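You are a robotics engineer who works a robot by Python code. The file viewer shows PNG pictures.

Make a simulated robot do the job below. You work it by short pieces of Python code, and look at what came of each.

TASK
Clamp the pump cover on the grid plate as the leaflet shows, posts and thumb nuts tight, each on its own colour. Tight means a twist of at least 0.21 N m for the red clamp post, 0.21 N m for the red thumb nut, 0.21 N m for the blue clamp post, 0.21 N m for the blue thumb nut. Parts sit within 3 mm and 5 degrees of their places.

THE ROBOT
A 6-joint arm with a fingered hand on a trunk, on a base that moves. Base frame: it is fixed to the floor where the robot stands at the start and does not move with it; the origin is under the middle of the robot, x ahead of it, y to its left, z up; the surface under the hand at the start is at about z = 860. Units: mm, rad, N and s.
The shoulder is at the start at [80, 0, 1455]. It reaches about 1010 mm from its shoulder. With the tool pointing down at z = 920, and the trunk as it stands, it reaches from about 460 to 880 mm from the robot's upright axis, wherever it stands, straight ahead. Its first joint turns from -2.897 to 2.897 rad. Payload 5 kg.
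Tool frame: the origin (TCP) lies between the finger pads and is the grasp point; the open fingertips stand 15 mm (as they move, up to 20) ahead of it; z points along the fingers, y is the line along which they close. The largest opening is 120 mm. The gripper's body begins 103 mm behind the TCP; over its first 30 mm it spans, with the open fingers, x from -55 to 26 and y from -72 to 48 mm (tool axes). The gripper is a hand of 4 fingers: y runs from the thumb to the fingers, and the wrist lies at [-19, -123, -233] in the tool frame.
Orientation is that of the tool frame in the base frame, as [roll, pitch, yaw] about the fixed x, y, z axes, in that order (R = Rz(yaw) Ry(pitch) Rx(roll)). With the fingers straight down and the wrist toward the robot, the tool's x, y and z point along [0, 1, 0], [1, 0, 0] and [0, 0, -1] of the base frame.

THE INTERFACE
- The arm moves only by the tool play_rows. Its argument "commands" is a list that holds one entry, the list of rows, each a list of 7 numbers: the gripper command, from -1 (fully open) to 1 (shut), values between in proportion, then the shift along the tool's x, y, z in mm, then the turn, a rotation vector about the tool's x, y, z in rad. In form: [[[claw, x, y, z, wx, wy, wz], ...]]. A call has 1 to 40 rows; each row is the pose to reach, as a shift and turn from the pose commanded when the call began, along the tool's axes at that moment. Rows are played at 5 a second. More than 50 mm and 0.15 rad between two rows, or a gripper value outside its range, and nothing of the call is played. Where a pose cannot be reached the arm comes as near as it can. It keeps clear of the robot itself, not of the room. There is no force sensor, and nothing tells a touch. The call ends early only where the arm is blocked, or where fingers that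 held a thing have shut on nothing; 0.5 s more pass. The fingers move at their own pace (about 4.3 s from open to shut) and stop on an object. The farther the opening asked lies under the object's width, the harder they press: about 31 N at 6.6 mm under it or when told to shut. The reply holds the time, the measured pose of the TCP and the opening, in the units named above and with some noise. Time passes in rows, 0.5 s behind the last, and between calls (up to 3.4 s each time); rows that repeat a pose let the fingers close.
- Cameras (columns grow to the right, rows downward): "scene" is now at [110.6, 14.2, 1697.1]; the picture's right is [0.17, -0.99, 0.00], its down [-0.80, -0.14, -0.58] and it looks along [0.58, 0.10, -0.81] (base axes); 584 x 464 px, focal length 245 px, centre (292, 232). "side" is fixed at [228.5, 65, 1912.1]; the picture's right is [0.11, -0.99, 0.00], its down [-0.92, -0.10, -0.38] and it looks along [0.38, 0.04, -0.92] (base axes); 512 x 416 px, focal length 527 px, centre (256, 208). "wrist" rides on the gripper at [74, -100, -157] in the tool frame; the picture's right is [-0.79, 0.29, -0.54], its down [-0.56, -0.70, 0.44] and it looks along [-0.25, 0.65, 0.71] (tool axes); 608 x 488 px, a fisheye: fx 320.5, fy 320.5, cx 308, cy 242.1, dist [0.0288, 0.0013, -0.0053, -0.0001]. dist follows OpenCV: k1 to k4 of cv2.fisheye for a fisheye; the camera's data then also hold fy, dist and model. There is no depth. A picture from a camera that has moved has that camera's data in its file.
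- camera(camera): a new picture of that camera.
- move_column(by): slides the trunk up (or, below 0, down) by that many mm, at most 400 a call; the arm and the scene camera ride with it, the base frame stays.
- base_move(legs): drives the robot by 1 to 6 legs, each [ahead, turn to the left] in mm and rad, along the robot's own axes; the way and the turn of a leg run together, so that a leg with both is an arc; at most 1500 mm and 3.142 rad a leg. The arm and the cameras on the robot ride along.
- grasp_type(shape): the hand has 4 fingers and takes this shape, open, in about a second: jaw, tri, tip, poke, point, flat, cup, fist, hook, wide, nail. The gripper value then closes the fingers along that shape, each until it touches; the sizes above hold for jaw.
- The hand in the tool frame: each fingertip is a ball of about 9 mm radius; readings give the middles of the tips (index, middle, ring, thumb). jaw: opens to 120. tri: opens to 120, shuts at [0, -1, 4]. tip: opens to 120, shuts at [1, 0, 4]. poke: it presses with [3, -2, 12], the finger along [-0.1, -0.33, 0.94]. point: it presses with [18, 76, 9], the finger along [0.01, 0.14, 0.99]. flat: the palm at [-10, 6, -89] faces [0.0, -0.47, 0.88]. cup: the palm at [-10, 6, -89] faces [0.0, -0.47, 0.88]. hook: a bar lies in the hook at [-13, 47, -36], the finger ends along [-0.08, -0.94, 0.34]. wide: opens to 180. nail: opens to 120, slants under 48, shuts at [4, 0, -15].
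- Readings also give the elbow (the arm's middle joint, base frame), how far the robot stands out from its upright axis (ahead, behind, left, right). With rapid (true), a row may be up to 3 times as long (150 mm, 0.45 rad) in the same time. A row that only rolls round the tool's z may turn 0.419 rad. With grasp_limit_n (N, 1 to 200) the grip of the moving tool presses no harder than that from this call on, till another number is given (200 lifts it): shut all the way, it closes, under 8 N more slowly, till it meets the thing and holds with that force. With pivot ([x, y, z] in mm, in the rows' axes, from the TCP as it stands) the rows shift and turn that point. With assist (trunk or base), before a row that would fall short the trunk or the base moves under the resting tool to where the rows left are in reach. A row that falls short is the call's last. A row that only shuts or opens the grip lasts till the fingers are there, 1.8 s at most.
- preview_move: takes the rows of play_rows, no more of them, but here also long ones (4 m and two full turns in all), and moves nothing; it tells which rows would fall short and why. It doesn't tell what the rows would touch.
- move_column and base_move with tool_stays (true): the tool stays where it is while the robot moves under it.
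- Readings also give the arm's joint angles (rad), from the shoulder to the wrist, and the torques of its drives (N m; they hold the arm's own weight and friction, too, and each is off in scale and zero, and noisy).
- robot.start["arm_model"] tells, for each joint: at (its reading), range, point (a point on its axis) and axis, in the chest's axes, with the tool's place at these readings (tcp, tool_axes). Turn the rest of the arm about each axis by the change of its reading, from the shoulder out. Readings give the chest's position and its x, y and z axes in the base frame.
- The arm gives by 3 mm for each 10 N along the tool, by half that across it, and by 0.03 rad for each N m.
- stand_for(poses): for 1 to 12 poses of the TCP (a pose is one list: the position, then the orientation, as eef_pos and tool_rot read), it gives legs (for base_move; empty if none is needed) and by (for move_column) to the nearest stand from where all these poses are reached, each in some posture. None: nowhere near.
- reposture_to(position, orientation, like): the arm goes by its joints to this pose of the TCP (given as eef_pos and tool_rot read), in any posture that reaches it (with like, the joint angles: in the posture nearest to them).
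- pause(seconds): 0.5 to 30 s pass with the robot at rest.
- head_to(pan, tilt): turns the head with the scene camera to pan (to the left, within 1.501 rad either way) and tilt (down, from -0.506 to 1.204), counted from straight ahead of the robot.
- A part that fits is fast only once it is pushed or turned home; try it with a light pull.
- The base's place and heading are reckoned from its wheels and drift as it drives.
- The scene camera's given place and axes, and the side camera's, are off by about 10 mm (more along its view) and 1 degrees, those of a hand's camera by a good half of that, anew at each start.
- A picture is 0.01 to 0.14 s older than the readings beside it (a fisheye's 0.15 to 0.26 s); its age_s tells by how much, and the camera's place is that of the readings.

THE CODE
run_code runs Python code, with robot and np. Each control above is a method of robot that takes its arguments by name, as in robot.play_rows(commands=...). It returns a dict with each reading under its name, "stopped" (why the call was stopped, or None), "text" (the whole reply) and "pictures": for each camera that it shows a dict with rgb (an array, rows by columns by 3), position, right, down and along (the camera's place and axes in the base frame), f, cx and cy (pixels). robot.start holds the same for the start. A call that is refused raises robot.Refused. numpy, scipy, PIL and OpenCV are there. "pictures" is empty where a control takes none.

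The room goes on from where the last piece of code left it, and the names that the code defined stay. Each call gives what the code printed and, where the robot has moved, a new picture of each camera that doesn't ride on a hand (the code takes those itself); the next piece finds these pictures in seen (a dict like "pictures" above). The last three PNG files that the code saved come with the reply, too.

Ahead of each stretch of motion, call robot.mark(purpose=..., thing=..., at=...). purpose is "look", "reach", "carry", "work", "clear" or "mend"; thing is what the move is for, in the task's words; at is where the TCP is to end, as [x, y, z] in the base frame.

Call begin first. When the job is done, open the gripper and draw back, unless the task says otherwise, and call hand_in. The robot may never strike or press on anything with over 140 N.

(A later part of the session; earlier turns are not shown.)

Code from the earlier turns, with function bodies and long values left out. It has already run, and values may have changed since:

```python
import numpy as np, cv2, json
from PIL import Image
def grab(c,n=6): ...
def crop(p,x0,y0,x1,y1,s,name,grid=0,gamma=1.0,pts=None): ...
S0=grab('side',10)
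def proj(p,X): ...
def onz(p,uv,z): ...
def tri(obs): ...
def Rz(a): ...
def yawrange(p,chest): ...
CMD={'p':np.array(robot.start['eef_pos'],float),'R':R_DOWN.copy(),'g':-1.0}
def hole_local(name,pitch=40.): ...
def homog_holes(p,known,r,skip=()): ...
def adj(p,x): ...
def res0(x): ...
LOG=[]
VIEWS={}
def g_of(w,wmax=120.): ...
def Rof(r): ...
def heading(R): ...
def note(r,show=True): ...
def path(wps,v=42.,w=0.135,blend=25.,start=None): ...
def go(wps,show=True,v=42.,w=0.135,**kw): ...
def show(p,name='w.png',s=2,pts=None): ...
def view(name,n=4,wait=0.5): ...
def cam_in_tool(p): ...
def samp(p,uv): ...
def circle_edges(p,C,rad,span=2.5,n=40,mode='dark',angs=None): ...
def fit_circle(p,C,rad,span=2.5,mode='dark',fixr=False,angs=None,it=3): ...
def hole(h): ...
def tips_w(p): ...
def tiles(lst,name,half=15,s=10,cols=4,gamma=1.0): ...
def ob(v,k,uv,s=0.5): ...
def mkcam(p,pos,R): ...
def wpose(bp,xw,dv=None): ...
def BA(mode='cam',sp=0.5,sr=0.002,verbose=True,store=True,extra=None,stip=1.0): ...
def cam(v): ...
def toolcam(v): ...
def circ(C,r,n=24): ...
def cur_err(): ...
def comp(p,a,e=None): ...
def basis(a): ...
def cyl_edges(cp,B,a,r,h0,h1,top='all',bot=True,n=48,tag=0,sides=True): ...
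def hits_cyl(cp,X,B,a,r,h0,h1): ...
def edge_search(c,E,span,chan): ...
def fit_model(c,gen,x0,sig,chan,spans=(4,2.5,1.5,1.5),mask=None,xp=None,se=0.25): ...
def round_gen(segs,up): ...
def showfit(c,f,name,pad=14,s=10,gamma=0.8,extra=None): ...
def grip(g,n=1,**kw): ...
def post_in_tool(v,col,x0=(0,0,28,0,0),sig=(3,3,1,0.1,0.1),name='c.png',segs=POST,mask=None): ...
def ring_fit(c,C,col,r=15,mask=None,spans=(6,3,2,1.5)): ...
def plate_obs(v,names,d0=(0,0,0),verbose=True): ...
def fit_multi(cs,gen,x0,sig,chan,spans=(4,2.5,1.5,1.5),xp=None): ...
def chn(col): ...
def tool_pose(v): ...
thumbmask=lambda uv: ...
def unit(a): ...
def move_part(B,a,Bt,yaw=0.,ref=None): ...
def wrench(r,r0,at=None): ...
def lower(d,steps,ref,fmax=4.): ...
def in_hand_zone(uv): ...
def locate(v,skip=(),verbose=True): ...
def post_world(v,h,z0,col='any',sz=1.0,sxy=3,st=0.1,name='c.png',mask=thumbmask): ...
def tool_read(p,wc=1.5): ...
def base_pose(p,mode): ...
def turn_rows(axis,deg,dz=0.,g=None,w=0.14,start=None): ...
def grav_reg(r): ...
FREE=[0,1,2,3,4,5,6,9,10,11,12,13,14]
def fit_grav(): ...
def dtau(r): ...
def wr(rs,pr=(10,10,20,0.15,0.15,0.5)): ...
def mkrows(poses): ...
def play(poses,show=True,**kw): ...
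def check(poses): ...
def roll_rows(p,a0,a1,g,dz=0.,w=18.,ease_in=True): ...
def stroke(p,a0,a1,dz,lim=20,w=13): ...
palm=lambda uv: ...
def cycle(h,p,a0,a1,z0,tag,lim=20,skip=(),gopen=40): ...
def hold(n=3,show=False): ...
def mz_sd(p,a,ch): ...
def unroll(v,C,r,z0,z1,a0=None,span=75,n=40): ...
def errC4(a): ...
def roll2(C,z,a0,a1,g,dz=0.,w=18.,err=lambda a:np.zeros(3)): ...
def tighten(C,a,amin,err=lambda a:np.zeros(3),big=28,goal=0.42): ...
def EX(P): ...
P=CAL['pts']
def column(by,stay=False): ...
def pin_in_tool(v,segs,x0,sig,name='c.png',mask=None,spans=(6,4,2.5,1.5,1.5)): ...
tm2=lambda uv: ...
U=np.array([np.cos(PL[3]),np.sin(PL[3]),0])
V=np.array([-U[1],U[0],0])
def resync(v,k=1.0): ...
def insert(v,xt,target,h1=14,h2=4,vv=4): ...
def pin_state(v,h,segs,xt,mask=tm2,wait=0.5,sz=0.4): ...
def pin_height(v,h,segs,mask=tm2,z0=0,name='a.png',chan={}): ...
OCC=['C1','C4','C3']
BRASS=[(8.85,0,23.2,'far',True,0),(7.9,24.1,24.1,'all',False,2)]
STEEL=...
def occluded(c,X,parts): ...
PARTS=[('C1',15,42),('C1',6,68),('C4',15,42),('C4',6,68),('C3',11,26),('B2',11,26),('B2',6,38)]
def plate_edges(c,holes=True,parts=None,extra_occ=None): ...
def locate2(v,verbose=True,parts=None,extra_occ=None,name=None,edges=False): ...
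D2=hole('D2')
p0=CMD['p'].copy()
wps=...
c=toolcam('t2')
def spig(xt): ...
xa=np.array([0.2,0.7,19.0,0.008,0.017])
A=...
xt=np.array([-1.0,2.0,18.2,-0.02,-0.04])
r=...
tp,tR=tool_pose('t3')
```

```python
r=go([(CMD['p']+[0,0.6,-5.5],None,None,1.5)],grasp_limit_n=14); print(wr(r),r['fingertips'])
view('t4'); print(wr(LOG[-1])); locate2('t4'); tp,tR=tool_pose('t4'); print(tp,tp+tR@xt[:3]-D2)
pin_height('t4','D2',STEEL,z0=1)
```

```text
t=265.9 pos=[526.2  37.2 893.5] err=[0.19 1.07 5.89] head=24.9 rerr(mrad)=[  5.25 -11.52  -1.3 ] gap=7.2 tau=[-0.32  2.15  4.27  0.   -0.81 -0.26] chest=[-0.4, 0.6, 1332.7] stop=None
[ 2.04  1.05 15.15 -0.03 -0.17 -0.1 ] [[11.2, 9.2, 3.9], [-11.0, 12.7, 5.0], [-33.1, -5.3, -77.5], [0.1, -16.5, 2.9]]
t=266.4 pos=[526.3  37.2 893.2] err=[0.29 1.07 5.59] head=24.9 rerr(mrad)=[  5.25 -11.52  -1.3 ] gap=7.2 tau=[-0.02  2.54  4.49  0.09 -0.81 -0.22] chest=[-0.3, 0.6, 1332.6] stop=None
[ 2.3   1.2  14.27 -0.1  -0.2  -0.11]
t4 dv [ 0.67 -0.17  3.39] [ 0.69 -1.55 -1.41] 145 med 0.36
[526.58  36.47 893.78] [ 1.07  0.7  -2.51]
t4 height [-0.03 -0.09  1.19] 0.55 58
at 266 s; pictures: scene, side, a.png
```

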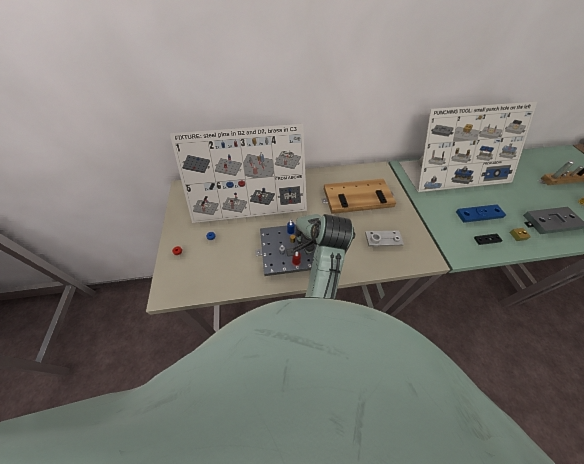

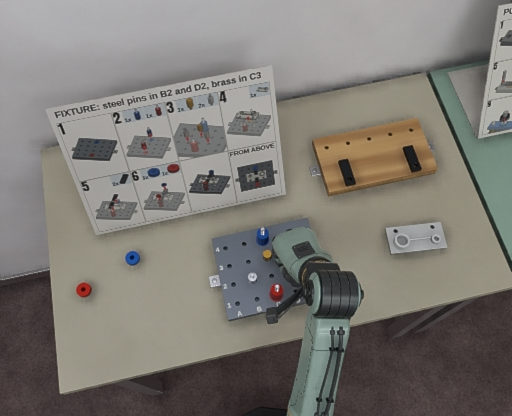

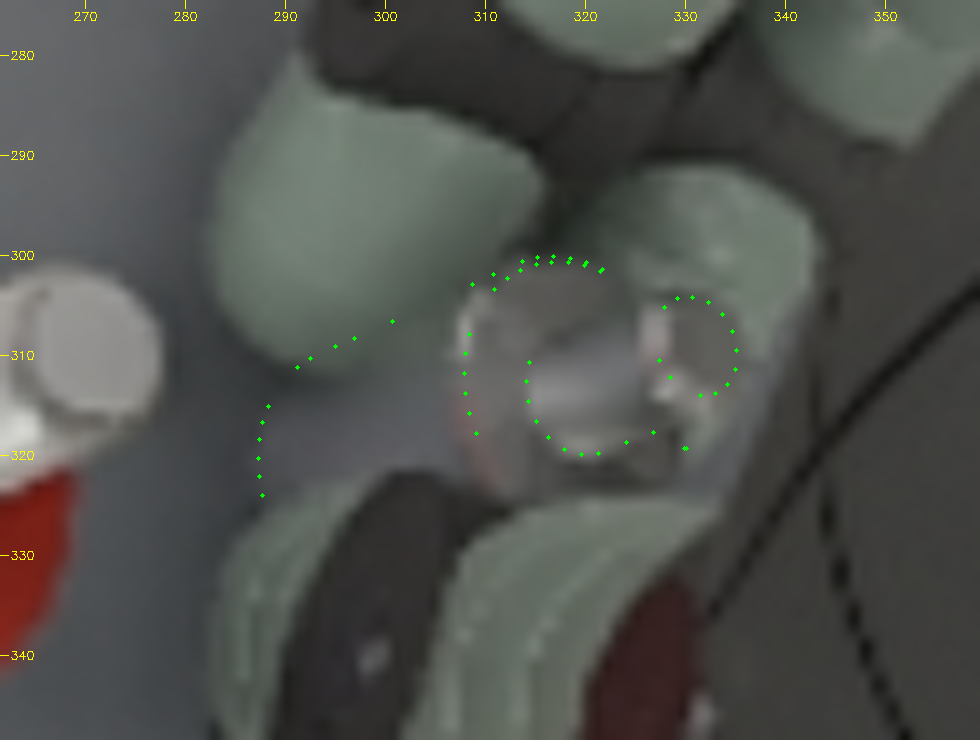

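```python
r=go([(CMD['p']+[0,0,9.5],None,None,3)]); print(wr(r),r['fingertips'])
view('t5'); print(wr(LOG[-1])); locate2('t5'); tp,tR=tool_pose('t5'); print(tp,CMD['p'])
pin_height('t5','D2',STEEL,z0=3)
```

```text
t=267.6 pos=[526.4  36.3 895.8] err=[ 0.39  0.17 -1.31] head=24.8 rerr(mrad)=[ 2.36 -2.94 -2.5 ] gap=5.8 tau=[-0.09  9.08 10.51  0.85  1.36 -0.09] chest=[-0.2, 0.4, 1332.7] stop=None
[ 0.77  0.91 -0.73 -0.09 -0.02 -0.08] [[11.2, 9.2, 3.9], [-11.0, 12.7, 5.0], [-33.1, -5.3, -77.5], [-0.4, -14.8, 4.1]]
t=268.1 pos=[526.5  36.3 895.9] err=[ 0.49  0.17 -1.21] head=24.9 rerr(mrad)=[ 1.45 -3.36 -0.5 ] gap=5.8 tau=[-0.13  8.86 10.88  0.76  1.49 -0.06] chest=[-0.2, 0.4, 1332.7] stop=None
[ 0.89  0.98 -1.19 -0.04  0.05  0.  ]
t5 dv [ 0.5   0.39 -0.47] [ 0.2  -0.67 -1.81] 154 med 0.37
[526.83  36.32 895.88] [526.01  36.13 897.11]
t5 height [-0.01  0.06  2.54] 0.39 57
at 268 s; pictures: scene, side, a.png
```

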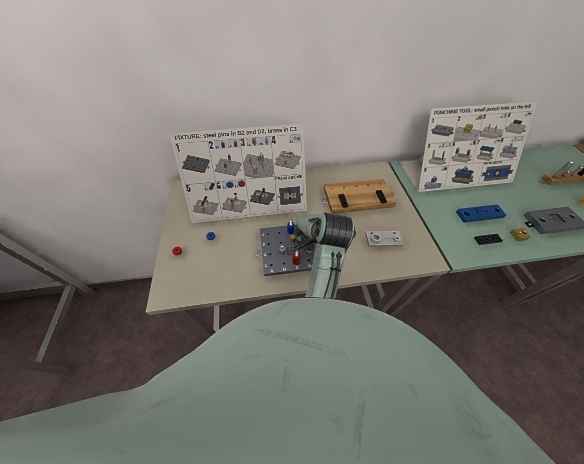

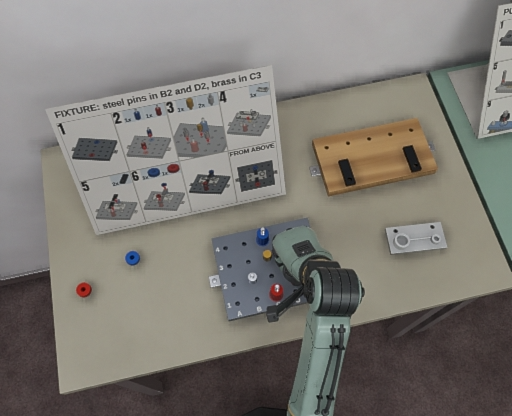

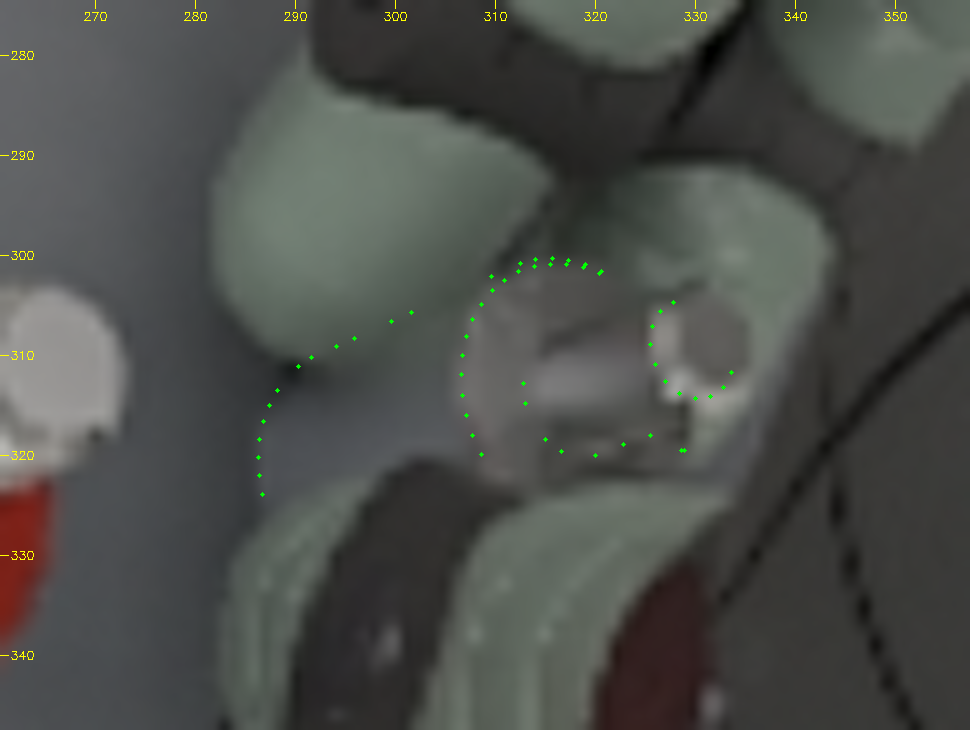

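```python
r=go([(CMD['p']+[0,0,-4.5],None,None,2.5)]); print(wr(r))
robot.mark(purpose='clear',thing='steel pin',at=[float(D2[0]),float(D2[1]),975])
r=grip(g_of(30)); FREE.append(len(LOG)-1)
view('t6',wait=0); locate2('t6'); pin_height('t6','D2',STEEL,z0=1.5,mask=None,name='c.png')
PARTS+=[('D2',11,26),('D2',6,38)]
OCC.append('D2')
for v in ('p3','p7'): locate2(v,parts=PARTS[:4])
tiles([(VIEWS['b6'],(178,52),[]),(VIEWS['p3'],(366,155),[]),(VIEWS['t6'],(472,442),[]),(VIEWS['v1'],(377,460),[])],'a.png',half=44,s=7,cols=2)
```

```text
t=269.0 pos=[525.2  37.2 894.8] err=[-0.81  1.07  2.19] head=24.9 rerr(mrad)=[ 5.44 -4.81 -1.44] gap=6.7 tau=[-0.59  6.96  8.56  0.49  0.99 -0.14] chest=[-0.9, -0.4, 1334.0] stop=None
[-0.05  0.51  4.83  0.02 -0.02 -0.02]
t=270.7 pos=[525.3  38.1 893.7] err=[-0.71  1.97  1.09] head=25.0 rerr(mrad)=[ 7.13 -8.43 -0.36] gap=36.5 tau=[ 0.16  6.67  8.27  0.59  1.03 -0.16] chest=[-0.9, -0.5, 1333.9] stop=None
t6 dv [-0.03 -0.29  0.35] [ 0.9  -1.32 -0.88] 146 med 0.33
t6 height [0.03 0.1  0.7 ] 0.51 91
p3 dv [ 1.58 -1.32 -0.34] [-0.52 -0.74 -1.12] 148 med 0.33
p7 dv [ 0.06 -0.09 -0.38] [-0.27 -1.2   0.64] 124 med 0.36
at 271 s; pictures: scene, side, c.png, a.png
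```

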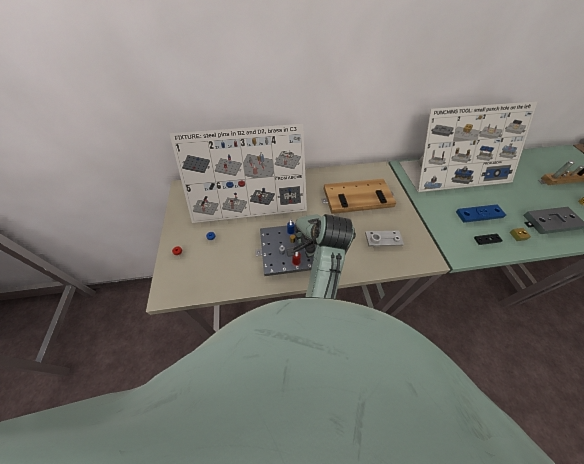

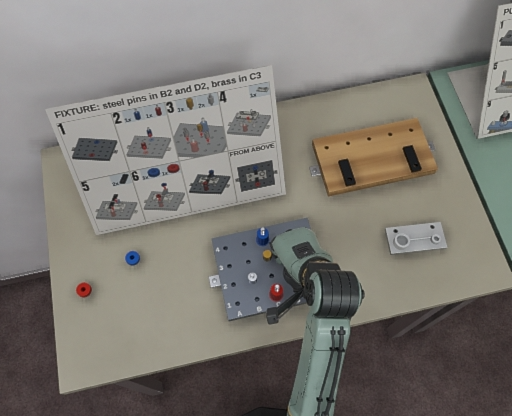

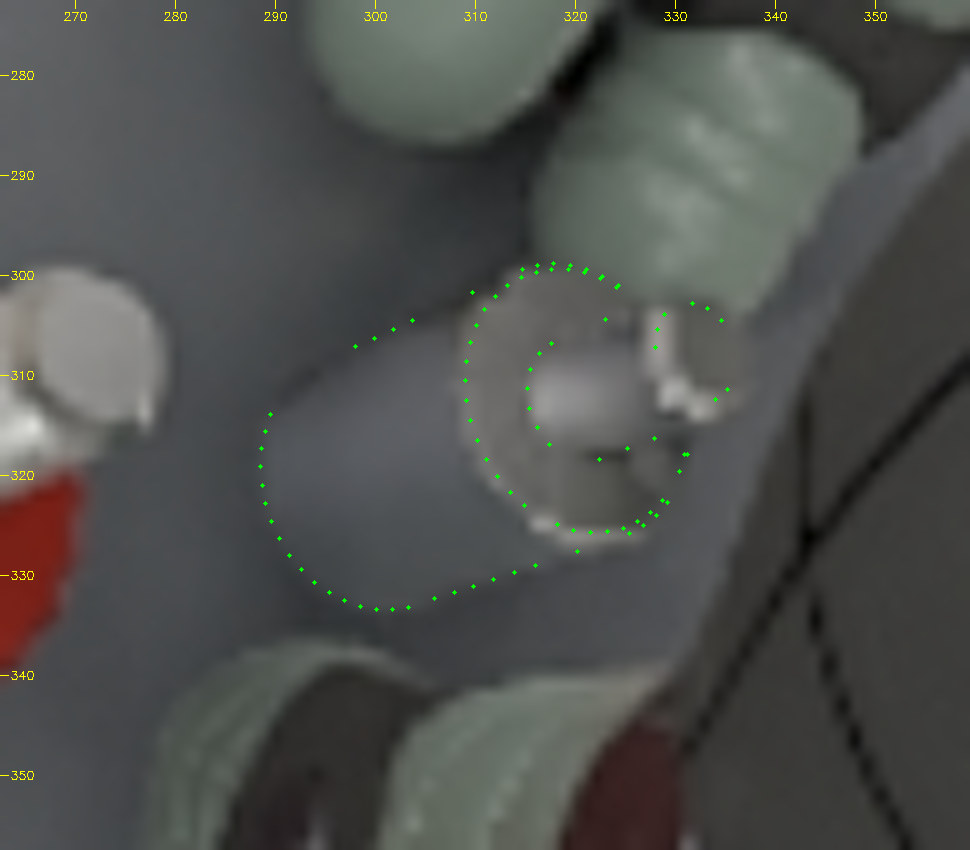

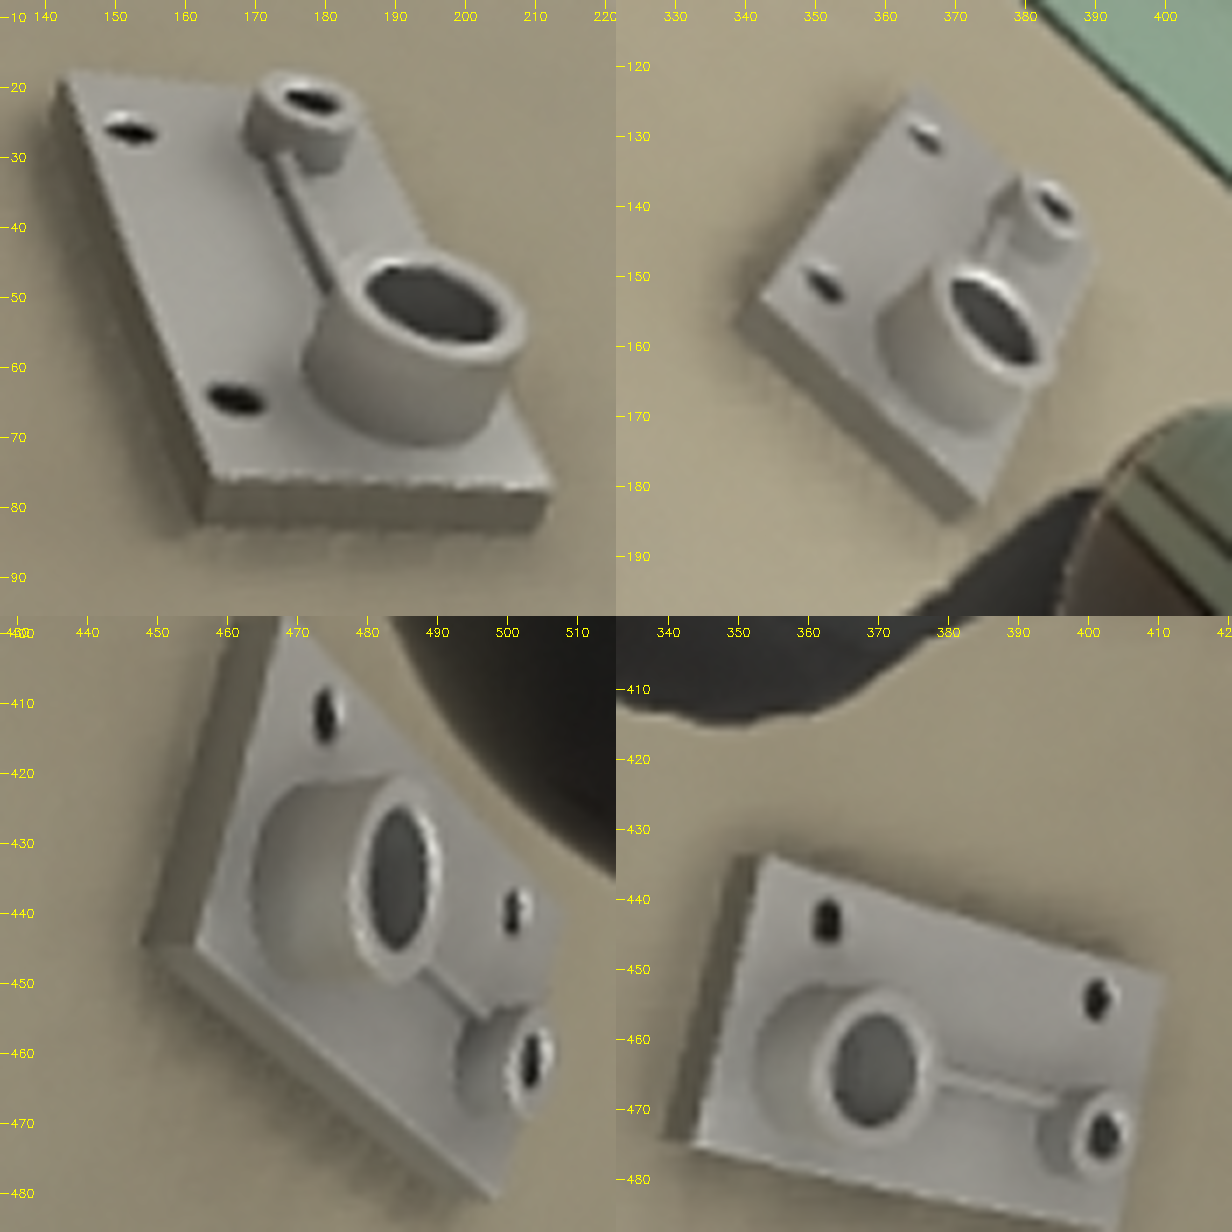

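```python
FREE.remove(len(LOG)-1)
r=go([(np.r_[CMD['p'][:2],925],25,None,16),(np.r_[(D2-15*V)[:2],960],20,g_of(50),30)]); FREE.append(len(LOG)-1); print(wr(r))
cb,cp,ct,c1=cam('b6'),cam('p3'),cam('t6'),cam('v1'); cs=cam('S')
CV={'FL':[(cb,(163.7,75.7)),(cp,(342,152.5)),(c1,(353.8,433.2)),(cs,(385,227.6))],
'NL':[(cb,(212.6,77.2)),(cp,(374,182.2)),(ct,(455,444.3)),(c1,(343.3,474.8)),(cs,(390.7,253.3))],
'FR':[(cb,(142.5,17.8)),(cp,(364.3,122.8)),(c1,(411,450.8)),(cs,(440.5,221.4))],
'NR':[(ct,(498.5,481)),(c1,(404,486.3)),(cs,(446.8,246.8))],
'FLb':[(cb,(162,83)),(cp,(338,157))],'NLb':[(cb,(209.7,84)),(cp,(369.5,186)),(ct,(447.5,444.7)),(c1,(338.8,474.5))],
'big':[(cb,(195.3,50.7)),(cp,(375.5,156.3)),(ct,(484.5,435)),(c1,(369.5,464.3)),(cs,(401.7,240))],
'small':[(cb,(178,21.7)),(cp,(384.5,140)),(ct,(503.5,461)),(c1,(402.2,473.8)),(cs,(435.9,238.1))]}
CP={k:tri(o)[0] for k,o in CV.items()}
for k,o in CV.items(): print(k,*tri(o))
L=(CP['FR']+CP['NR']-CP['FL']-CP['NL'])/2; Wd=(CP['FL']+CP['FR']-CP['NL']-CP['NR'])/2; CC=np.mean([CP[k] for k in('FL','FR','NL','NR')],0)
print('centre',CC,'L',np.linalg.norm(L),np.degrees(np.arctan2(L[1],L[0])),'W',np.linalg.norm(Wd),np.degrees(np.arctan2(Wd[1],Wd[0])))
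l=unit(L*[1,1,0]); w_=np.array([-l[1],l[0],0])
for k,X in [('h1',P['cvh1']),('h2',P['cvh2']),('big',CP['big']),('small',CP['small'])]: print(k,((X-CC)@l).round(1),((X-CC)@w_).round(1),(X-CC)[2].round(1))
print(fit_circle(c1,CP['big'],15,3,'any'),fit_circle(c1,CP['small'],9,3,'any'))
```

```text
t=272.3 pos=[531.8  20.4 959. ] err=[-0.4  -0.47 -1.  ] head=19.8 rerr(mrad)=[-0.66 -4.06 -3.86] gap=48.3 tau=[-1.15  9.63  9.01  0.66  1.51 -0.06] chest=[-0.4, -0.4, 1333.8] stop=None
[-0.21 -0.23  0.92  0.1  -0.03  0.04]
FL [ 645.75 -159.93  869.55] [array([0.2, 0. ]), array([-0.2, -0.2]), array([-0.2,  0.1]), array([ 0.1, -0.1])]
NL [ 589.24 -172.19  869.37] [array([0.3, 0.5]), array([-0.2, -0.1]), array([0.4, 0.2]), array([-0. , -0.1]), array([ 0.1, -0.1])]
FR [ 670.82 -278.1   868.63] [array([-0.4,  0.2]), array([ 0.2, -0.7]), array([-0.3,  0.2]), array([-0.1,  0.3])]
NR [ 615.01 -289.66  868.73] [array([ 0.2, -0.3]), array([-0.2,  0.2]), array([0.1, 0. ])]
FLb [ 645.06 -160.    860.09] [array([ 0.1, -0.1]), array([-0.1,  0. ])]
NLb [ 588.96 -172.58  859.82] [array([ 0.2, -0.1]), array([-0.2,  0.1]), array([0.1, 0.4]), array([-0. , -0.3])]
big [ 614.4  -190.93  886.99] [array([0.3, 0.3]), array([-0.1, -0.2]), array([0.2, 0.1]), array([-0.2, -0. ]), array([ 0.1, -0.1])]
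small [ 627.7  -263.62  880.36] [array([0.3, 0.2]), array([-0.4, -0.4]), array([0.3, 0.2]), array([-0.1, -0. ]), array([0. , 0.1])]
centre [ 630.2  -224.97  869.07] L 120.533816223412 -77.82687879027583 W 57.41095026244782 11.978911976550148
h1 -40.5 20.0 0.7
h2 39.8 20.0 0.7
big -36.6 -8.3 17.9
small 37.2 -10.6 11.3
{'C': array([ 615.02, -189.16,  886.99]), 'r': np.float64(12.386363526396442), 'rms': 1.2143725424990284, 'n': 37, 'uv': array([368.62, 463.36])} {'C': array([ 629.97, -262.63,  880.36]), 'r': np.float64(6.956436048324734), 'rms': 0.6618886996641089, 'n': 29, 'uv': array([402.17, 472.16])}
at 272 s; pictures: scene, side
```

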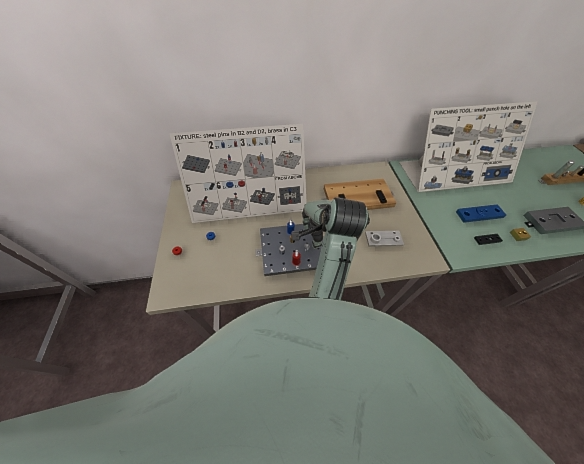

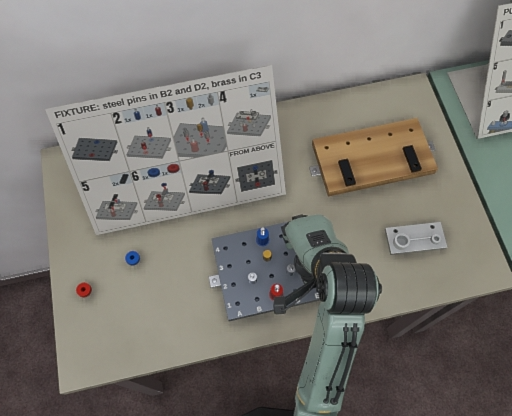

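```python
for cz in (1500,1515,1530): print(cz,[yawrange(p,(0,0,cz))[0] for p in [(553,47,930),(553,47,955),(590,-60,955),(760,-72,898),(570,92,940),(570,92,970)]])
BG=CP['big']; robot.mark(purpose='reach',thing='pump cover',at=[float(BG[0]),float(BG[1]),886.5])
r=column(185,True)
r=go([((BG[0]-3,BG[1]+15,935),-75,g_of(50)),((BG[0],BG[1],910),-77.9,g_of(50),20)])
v=view('c1'); FREE.append(len(LOG)-1); show(v,pts=proj(cam('c1'),np.array(list(CP.values())+[P['cvh1'],P['cvh2'],P['rackNL'],P['rackNR'],P['sh1'],P['sh2']])))
crop(v,220,190,380,390,6,'c.png',10)
```

```text
1500 [[-89, 111], [-84, 101], [-102, 98], [-86, 54], [-84, 116], [-79, 106]]
1515 [[-94, 116], [-89, 106], [-107, 103], [-81, 49], [-89, 126], [-84, 111]]
1530 [[-99, 121], [-94, 111], [-112, 113], [-76, 44], [-94, 131], [-84, 116]]
t=275.6 pos=[529.7  21.3 957.3] err=[-2.5   0.43 -2.7 ] head=19.9 rerr(mrad)=[-3.22 -2.86 -1.86] gap=48.6 tau=[-0.74  7.05 11.7   0.96  1.39 -0.03] chest=[0.2, -0.6, 1519.9] stop=None
t=279.1 pos=[ 613.7 -191.3  909.2] err=[-0.7  -0.37 -0.8 ] head=-77.9 rerr(mrad)=[-1.35 -1.31  0.81] gap=48.6 tau=[-0.27 13.68 11.42 -0.8   0.91 -0.01] chest=[0.3, -0.5, 1519.9] stop=None
t=279.6 pos=[ 613.7 -191.3  909.3] err=[-0.7  -0.37 -0.7 ] head=-77.7 rerr(mrad)=[-4.49 -0.97  2.82] gap=48.6 tau=[-1.06 13.12 11.61 -0.73  0.83 -0.04] chest=[0.4, -0.6, 1519.9] stop=None
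at 280 s; pictures: scene, side, w.png, c.png
```

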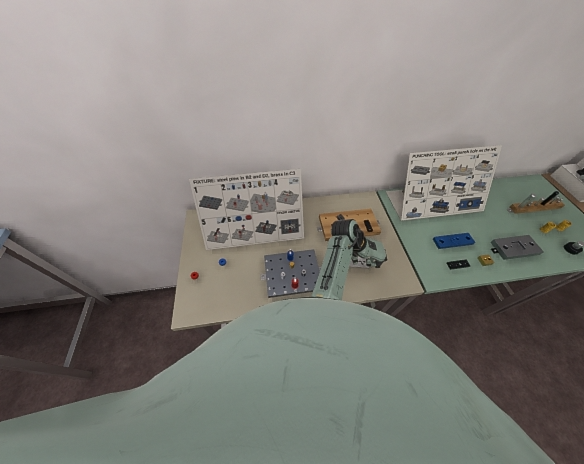

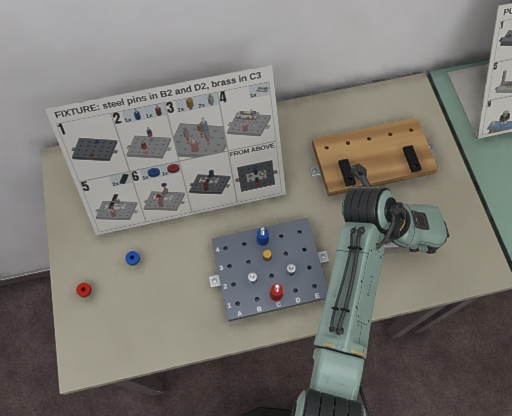

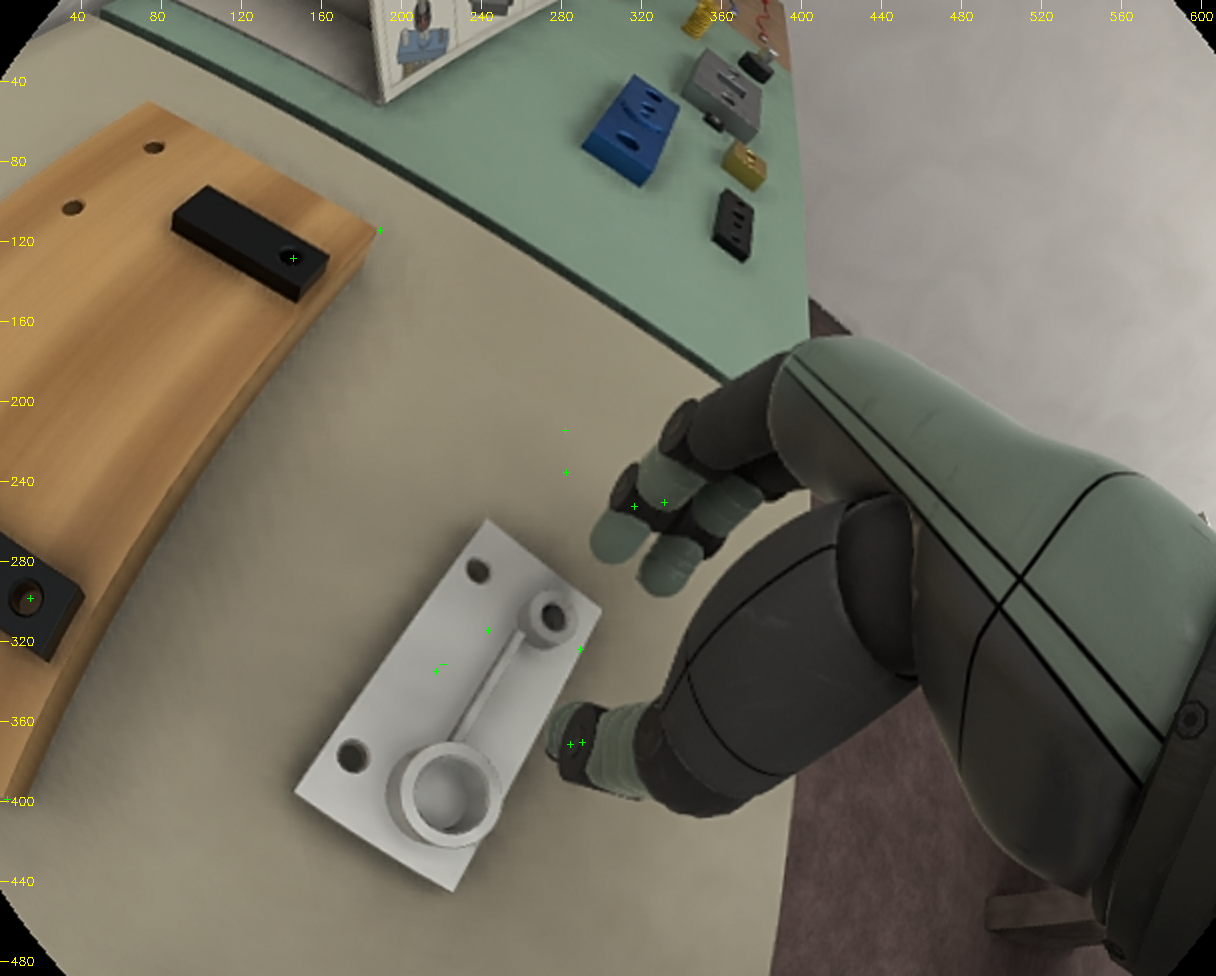

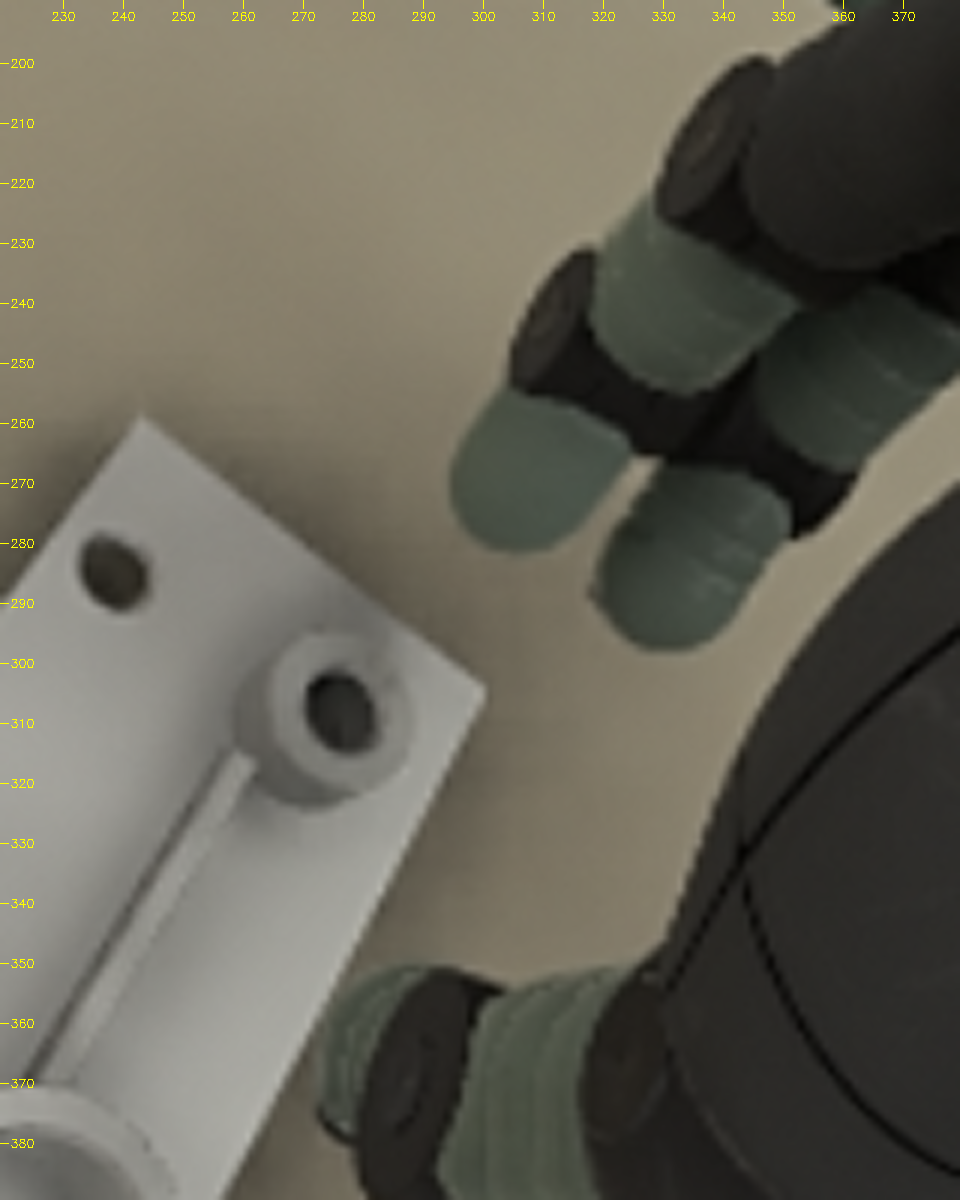

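```python
c=cam('c1')
NEW={k:onz(c,uv,z) for k,uv,z in [('FR',(243,258.3),869.5),('NR',(301,304.5),869.5),('FL',(147,395.5),869.5),('NL',(226.5,445.5),869.5),('big',(225,397),887),('small',(276.2,308.2),880.4)]}
for k in NEW: print(k,NEW[k],NEW[k]-CP[k])
for r in LOG[-4:]: print(r['text'],'\n')
S=grab('side',6); C=grab('scene',6)
tiles([(S,(400,230),proj(cs,np.array(list(NEW.values())))),(S0,(400,230),proj(cs,np.array(list(CP.values())))),(C,(355,258),[])],'a.png',half=55,s=5,cols=2)
```

```text
FR [ 668.82 -215.59  869.5 ] [-2.   62.51  0.87]
NR [ 610.87 -221.46  869.5 ] [-4.14 68.21  0.77]
FL [655.62 -95.93 869.5 ] [ 9.87 64.   -0.05]
NL [ 598.13 -102.14  869.5 ] [ 8.89 70.06  0.13]
big [ 621.73 -123.25  887.  ] [ 7.33 67.67  0.01]
small [ 627.54 -196.97  880.4 ] [-0.16 66.64  0.04]
t: 272.3
eef_pos: [531.8, 20.4, 959.0]
tool_rot: [3.138, 0.002, 1.916]
finger_gap: 48.3
shape: tri
fingertips: [[10.4, 34.4, 5.0], [-11.0, 34.2, 5.4], [-33.2, -8.3, -64.5], [-0.6, -34.6, 2.6]]
joint angles: [0.115, 0.183, 0.0, 2.33, 0.286, -1.901, -0.283]
joint torques: [-1.15, 9.63, 1.2, 9.01, 0.66, 1.51, -0.06]
elbow: [191.8, -14.7, 938.4]
joints allow a turn about the tool's z of: [1.047, -0.349]
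trunk travel left (down, up): [-613.0, 227.0]
robot x, y, heading: [3.5, -1.6, -0.001]
stands out: [611.0, 296.0, 338.0, 338.0]
chest position: [-0.4, -0.4, 1333.8]
chest axes: [[1.0, 0.0, 0.0], [0.0, 1.0, 0.0], [0.0, 0.0, 1.0]]
head pan, tilt: [0.173, 0.946] 

t: 275.6
eef_pos: [529.7, 21.3, 957.3]
tool_rot: [3.14, 0.004, 1.918]
finger_gap: 48.6
shape: tri
fingertips: [[10.4, 34.4, 5.0], [-11.0, 34.2, 5.4], [-33.2, -8.3, -64.5], [-1.3, -34.2, 3.1]]
joint angles: [0.113, -0.066, 0.0, 1.99, 0.278, -1.337, -0.445]
joint torques: [-0.74, 7.05, 0.74, 11.7, 0.96, 1.39, -0.03]
elbow: [93.6, -0.7, 1110.2]
trunk travel left (down, up): [-798.0, 42.0]
robot x, y, heading: [3.5, -1.6, -0.001]
stands out: [612.0, 296.0, 338.0, 338.0]
chest position: [0.2, -0.6, 1519.9]
chest axes: [[1.0, 0.0, 0.0], [0.0, 1.0, 0.0], [0.0, 0.0, 1.0]]
head pan, tilt: [0.173, 0.946] 

t: 279.1
eef_pos: [613.7, -191.3, 909.2]
tool_rot: [3.14, -0.001, 0.212]
finger_gap: 48.6
shape: tri
fingertips: [[10.4, 34.4, 5.0], [-11.0, 34.2, 5.4], [-33.2, -8.3, -64.5], [-1.3, -34.2, 3.1]]
joint angles: [0.154, 0.284, 0.0, 1.408, -0.604, -1.454, 1.204]
joint torques: [-0.27, 13.68, 0.89, 11.42, -0.8, 0.91, -0.01]
elbow: [230.7, -23.9, 1141.3]
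joints allow a turn about the tool's z of: [1.222, -2.967]
trunk travel left (down, up): [-798.0, 42.0]
robot x, y, heading: [3.5, -1.6, -0.001]
stands out: [677.0, 296.0, 338.0, 338.0]
chest position: [0.3, -0.5, 1519.9]
chest axes: [[1.0, 0.0, 0.0], [0.0, 1.0, 0.0], [0.0, 0.0, 1.0]]
head pan, tilt: [0.173, 0.946] 

t: 279.6
eef_pos: [613.7, -191.3, 909.3]
tool_rot: [3.137, 0.0, 0.214]
finger_gap: 48.6
shape: tri
fingertips: [[10.4, 34.4, 5.0], [-11.0, 34.2, 5.4], [-33.2, -8.3, -64.5], [-1.3, -34.2, 3.1]]
joint angles: [0.154, 0.284, 0.0, 1.408, -0.604, -1.454, 1.204]
joint torques: [-1.06, 13.12, 0.52, 11.61, -0.73, 0.83, -0.04]
elbow: [229.4, -20.3, 1139.4]
trunk travel left (down, up): [-798.0, 42.0]
robot x, y, heading: [3.5, -1.6, -0.001]
stands out: [677.0, 296.0, 338.0, 338.0]
chest position: [0.4, -0.6, 1519.9]
chest axes: [[1.0, 0.0, 0.0], [0.0, 1.0, 0.0], [0.0, 0.0, 1.0]]
head pan, tilt: [0.173, 0.946]
at 280 s; pictures: a.png
```

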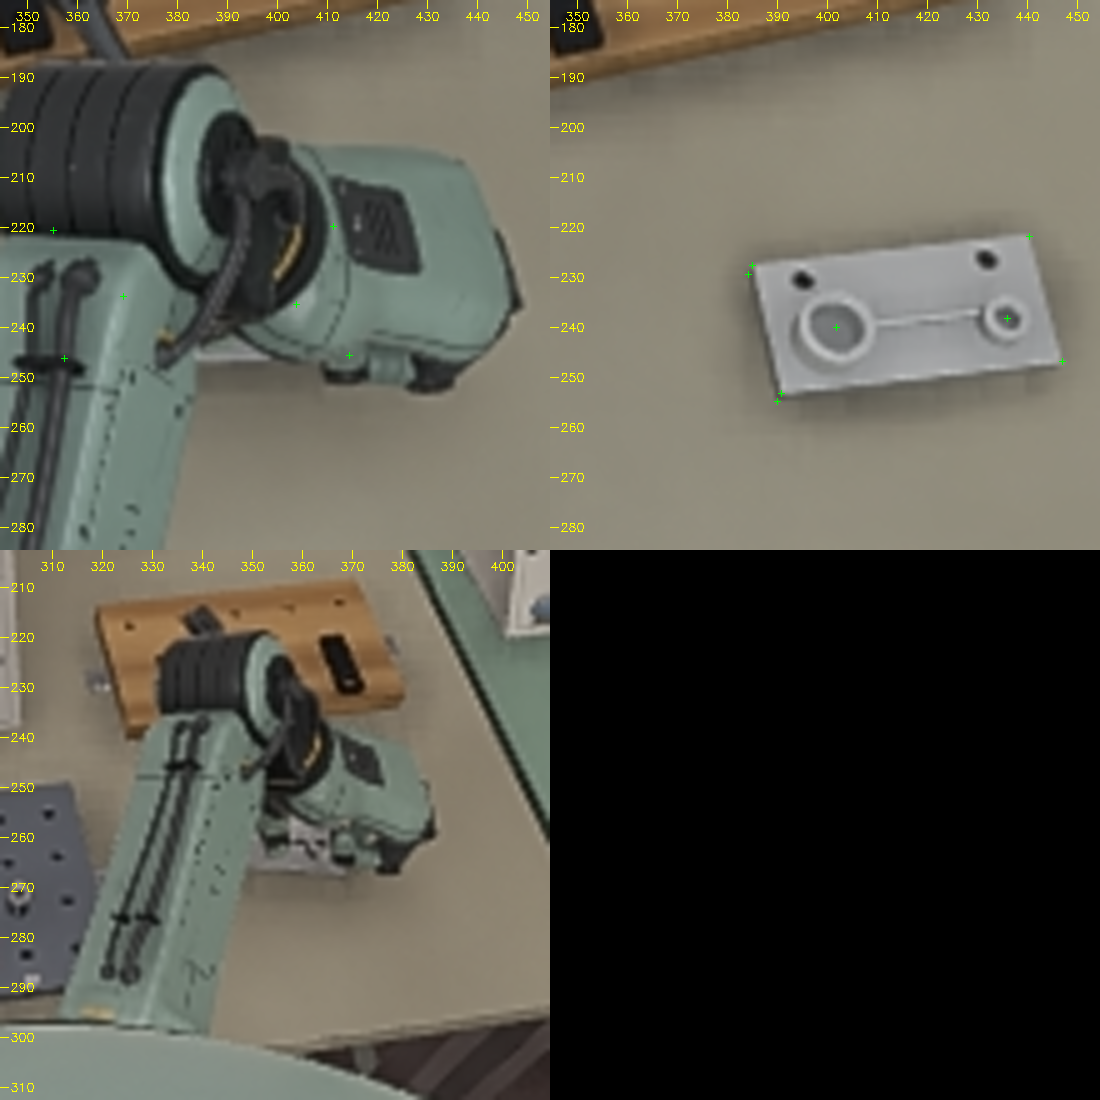

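```python
for r_,sp in ((16,2),(12,2)): print(fit_circle(c,NEW['big'],r_,sp,'any'))
print(fit_circle(c,NEW['small'],9,2,'any'),fit_circle(c,NEW['small'],4.5,1.5,'dark'))
for uv in ((176.5,378),(239,285)): print(fit_circle(c,onz(c,uv,868.7),4.5,1.5,'dark'))
BG=NEW['big']; robot.mark(purpose='reach',thing='pump cover',at=[float(BG[0]),float(BG[1]),886.5])
r=go([((BG[0]+0.5,BG[1]+0.3,910),-83.8,None,25)])
v=view('c2'); FREE.append(len(LOG)-1); c=cam('c2'); show(v,pts=proj(c,np.array(list(NEW.values())+[P['rackNL'],P['rackNR'],P['sh1'],P['sh2']])))
crop(v,205,200,350,390,6,'c.png',10)
```

```text
{'C': array([ 621.28, -123.85,  887.  ]), 'r': np.float64(15.794203814081563), 'rms': 0.280089719287793, 'n': 40, 'uv': array([226.14, 396.68])}
{'C': array([ 621.41, -123.59,  887.  ]), 'r': np.float64(11.914945542993717), 'rms': 0.21241289339954694, 'n': 40, 'uv': array([225.73, 396.88])}
{'C': array([ 627.26, -197.44,  880.4 ]), 'r': np.float64(9.739953334602456), 'rms': 0.3371089389926286, 'n': 40, 'uv': array([276.82, 308.01])} {'C': array([ 627.34, -197.02,  880.4 ]), 'r': np.float64(4.979360764391345), 'rms': 0.2313668785757268, 'n': 40, 'uv': array([276.43, 308.35])}
{'C': array([ 649.05, -116.54,  868.7 ]), 'r': np.float64(5.072091222998239), 'rms': 0.28608982445082415, 'n': 40, 'uv': array([176.1 , 377.76])}
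{'C': array([ 657.69, -196.38,  868.7 ]), 'r': np.float64(4.536843566714769), 'rms': 0.2424589273233919, 'n': 40, 'uv': array([238.51, 285.2 ])}
t=280.9 pos=[ 619.9 -122.1  908.6] err=[-2.33  0.85 -1.4 ] head=-83.5 rerr(mrad)=[-2.24 -3.27  5.79] gap=48.6 tau=[ 0.03 14.04 11.21 -0.72  0.51 -0.08] chest=[0.5, -0.5, 1519.9] stop=None
t=281.4 pos=[ 620.1 -122.1  908.4] err=[-2.13  0.85 -1.6 ] head=-84.0 rerr(mrad)=[-2.26 -3.26 -4.21] gap=48.6 tau=[-0.76 14.25 11.01 -0.83  0.53 -0.09] chest=[0.5, -0.5, 1519.9] stop=None
at 281 s; pictures: scene, side, w.png, c.png
```

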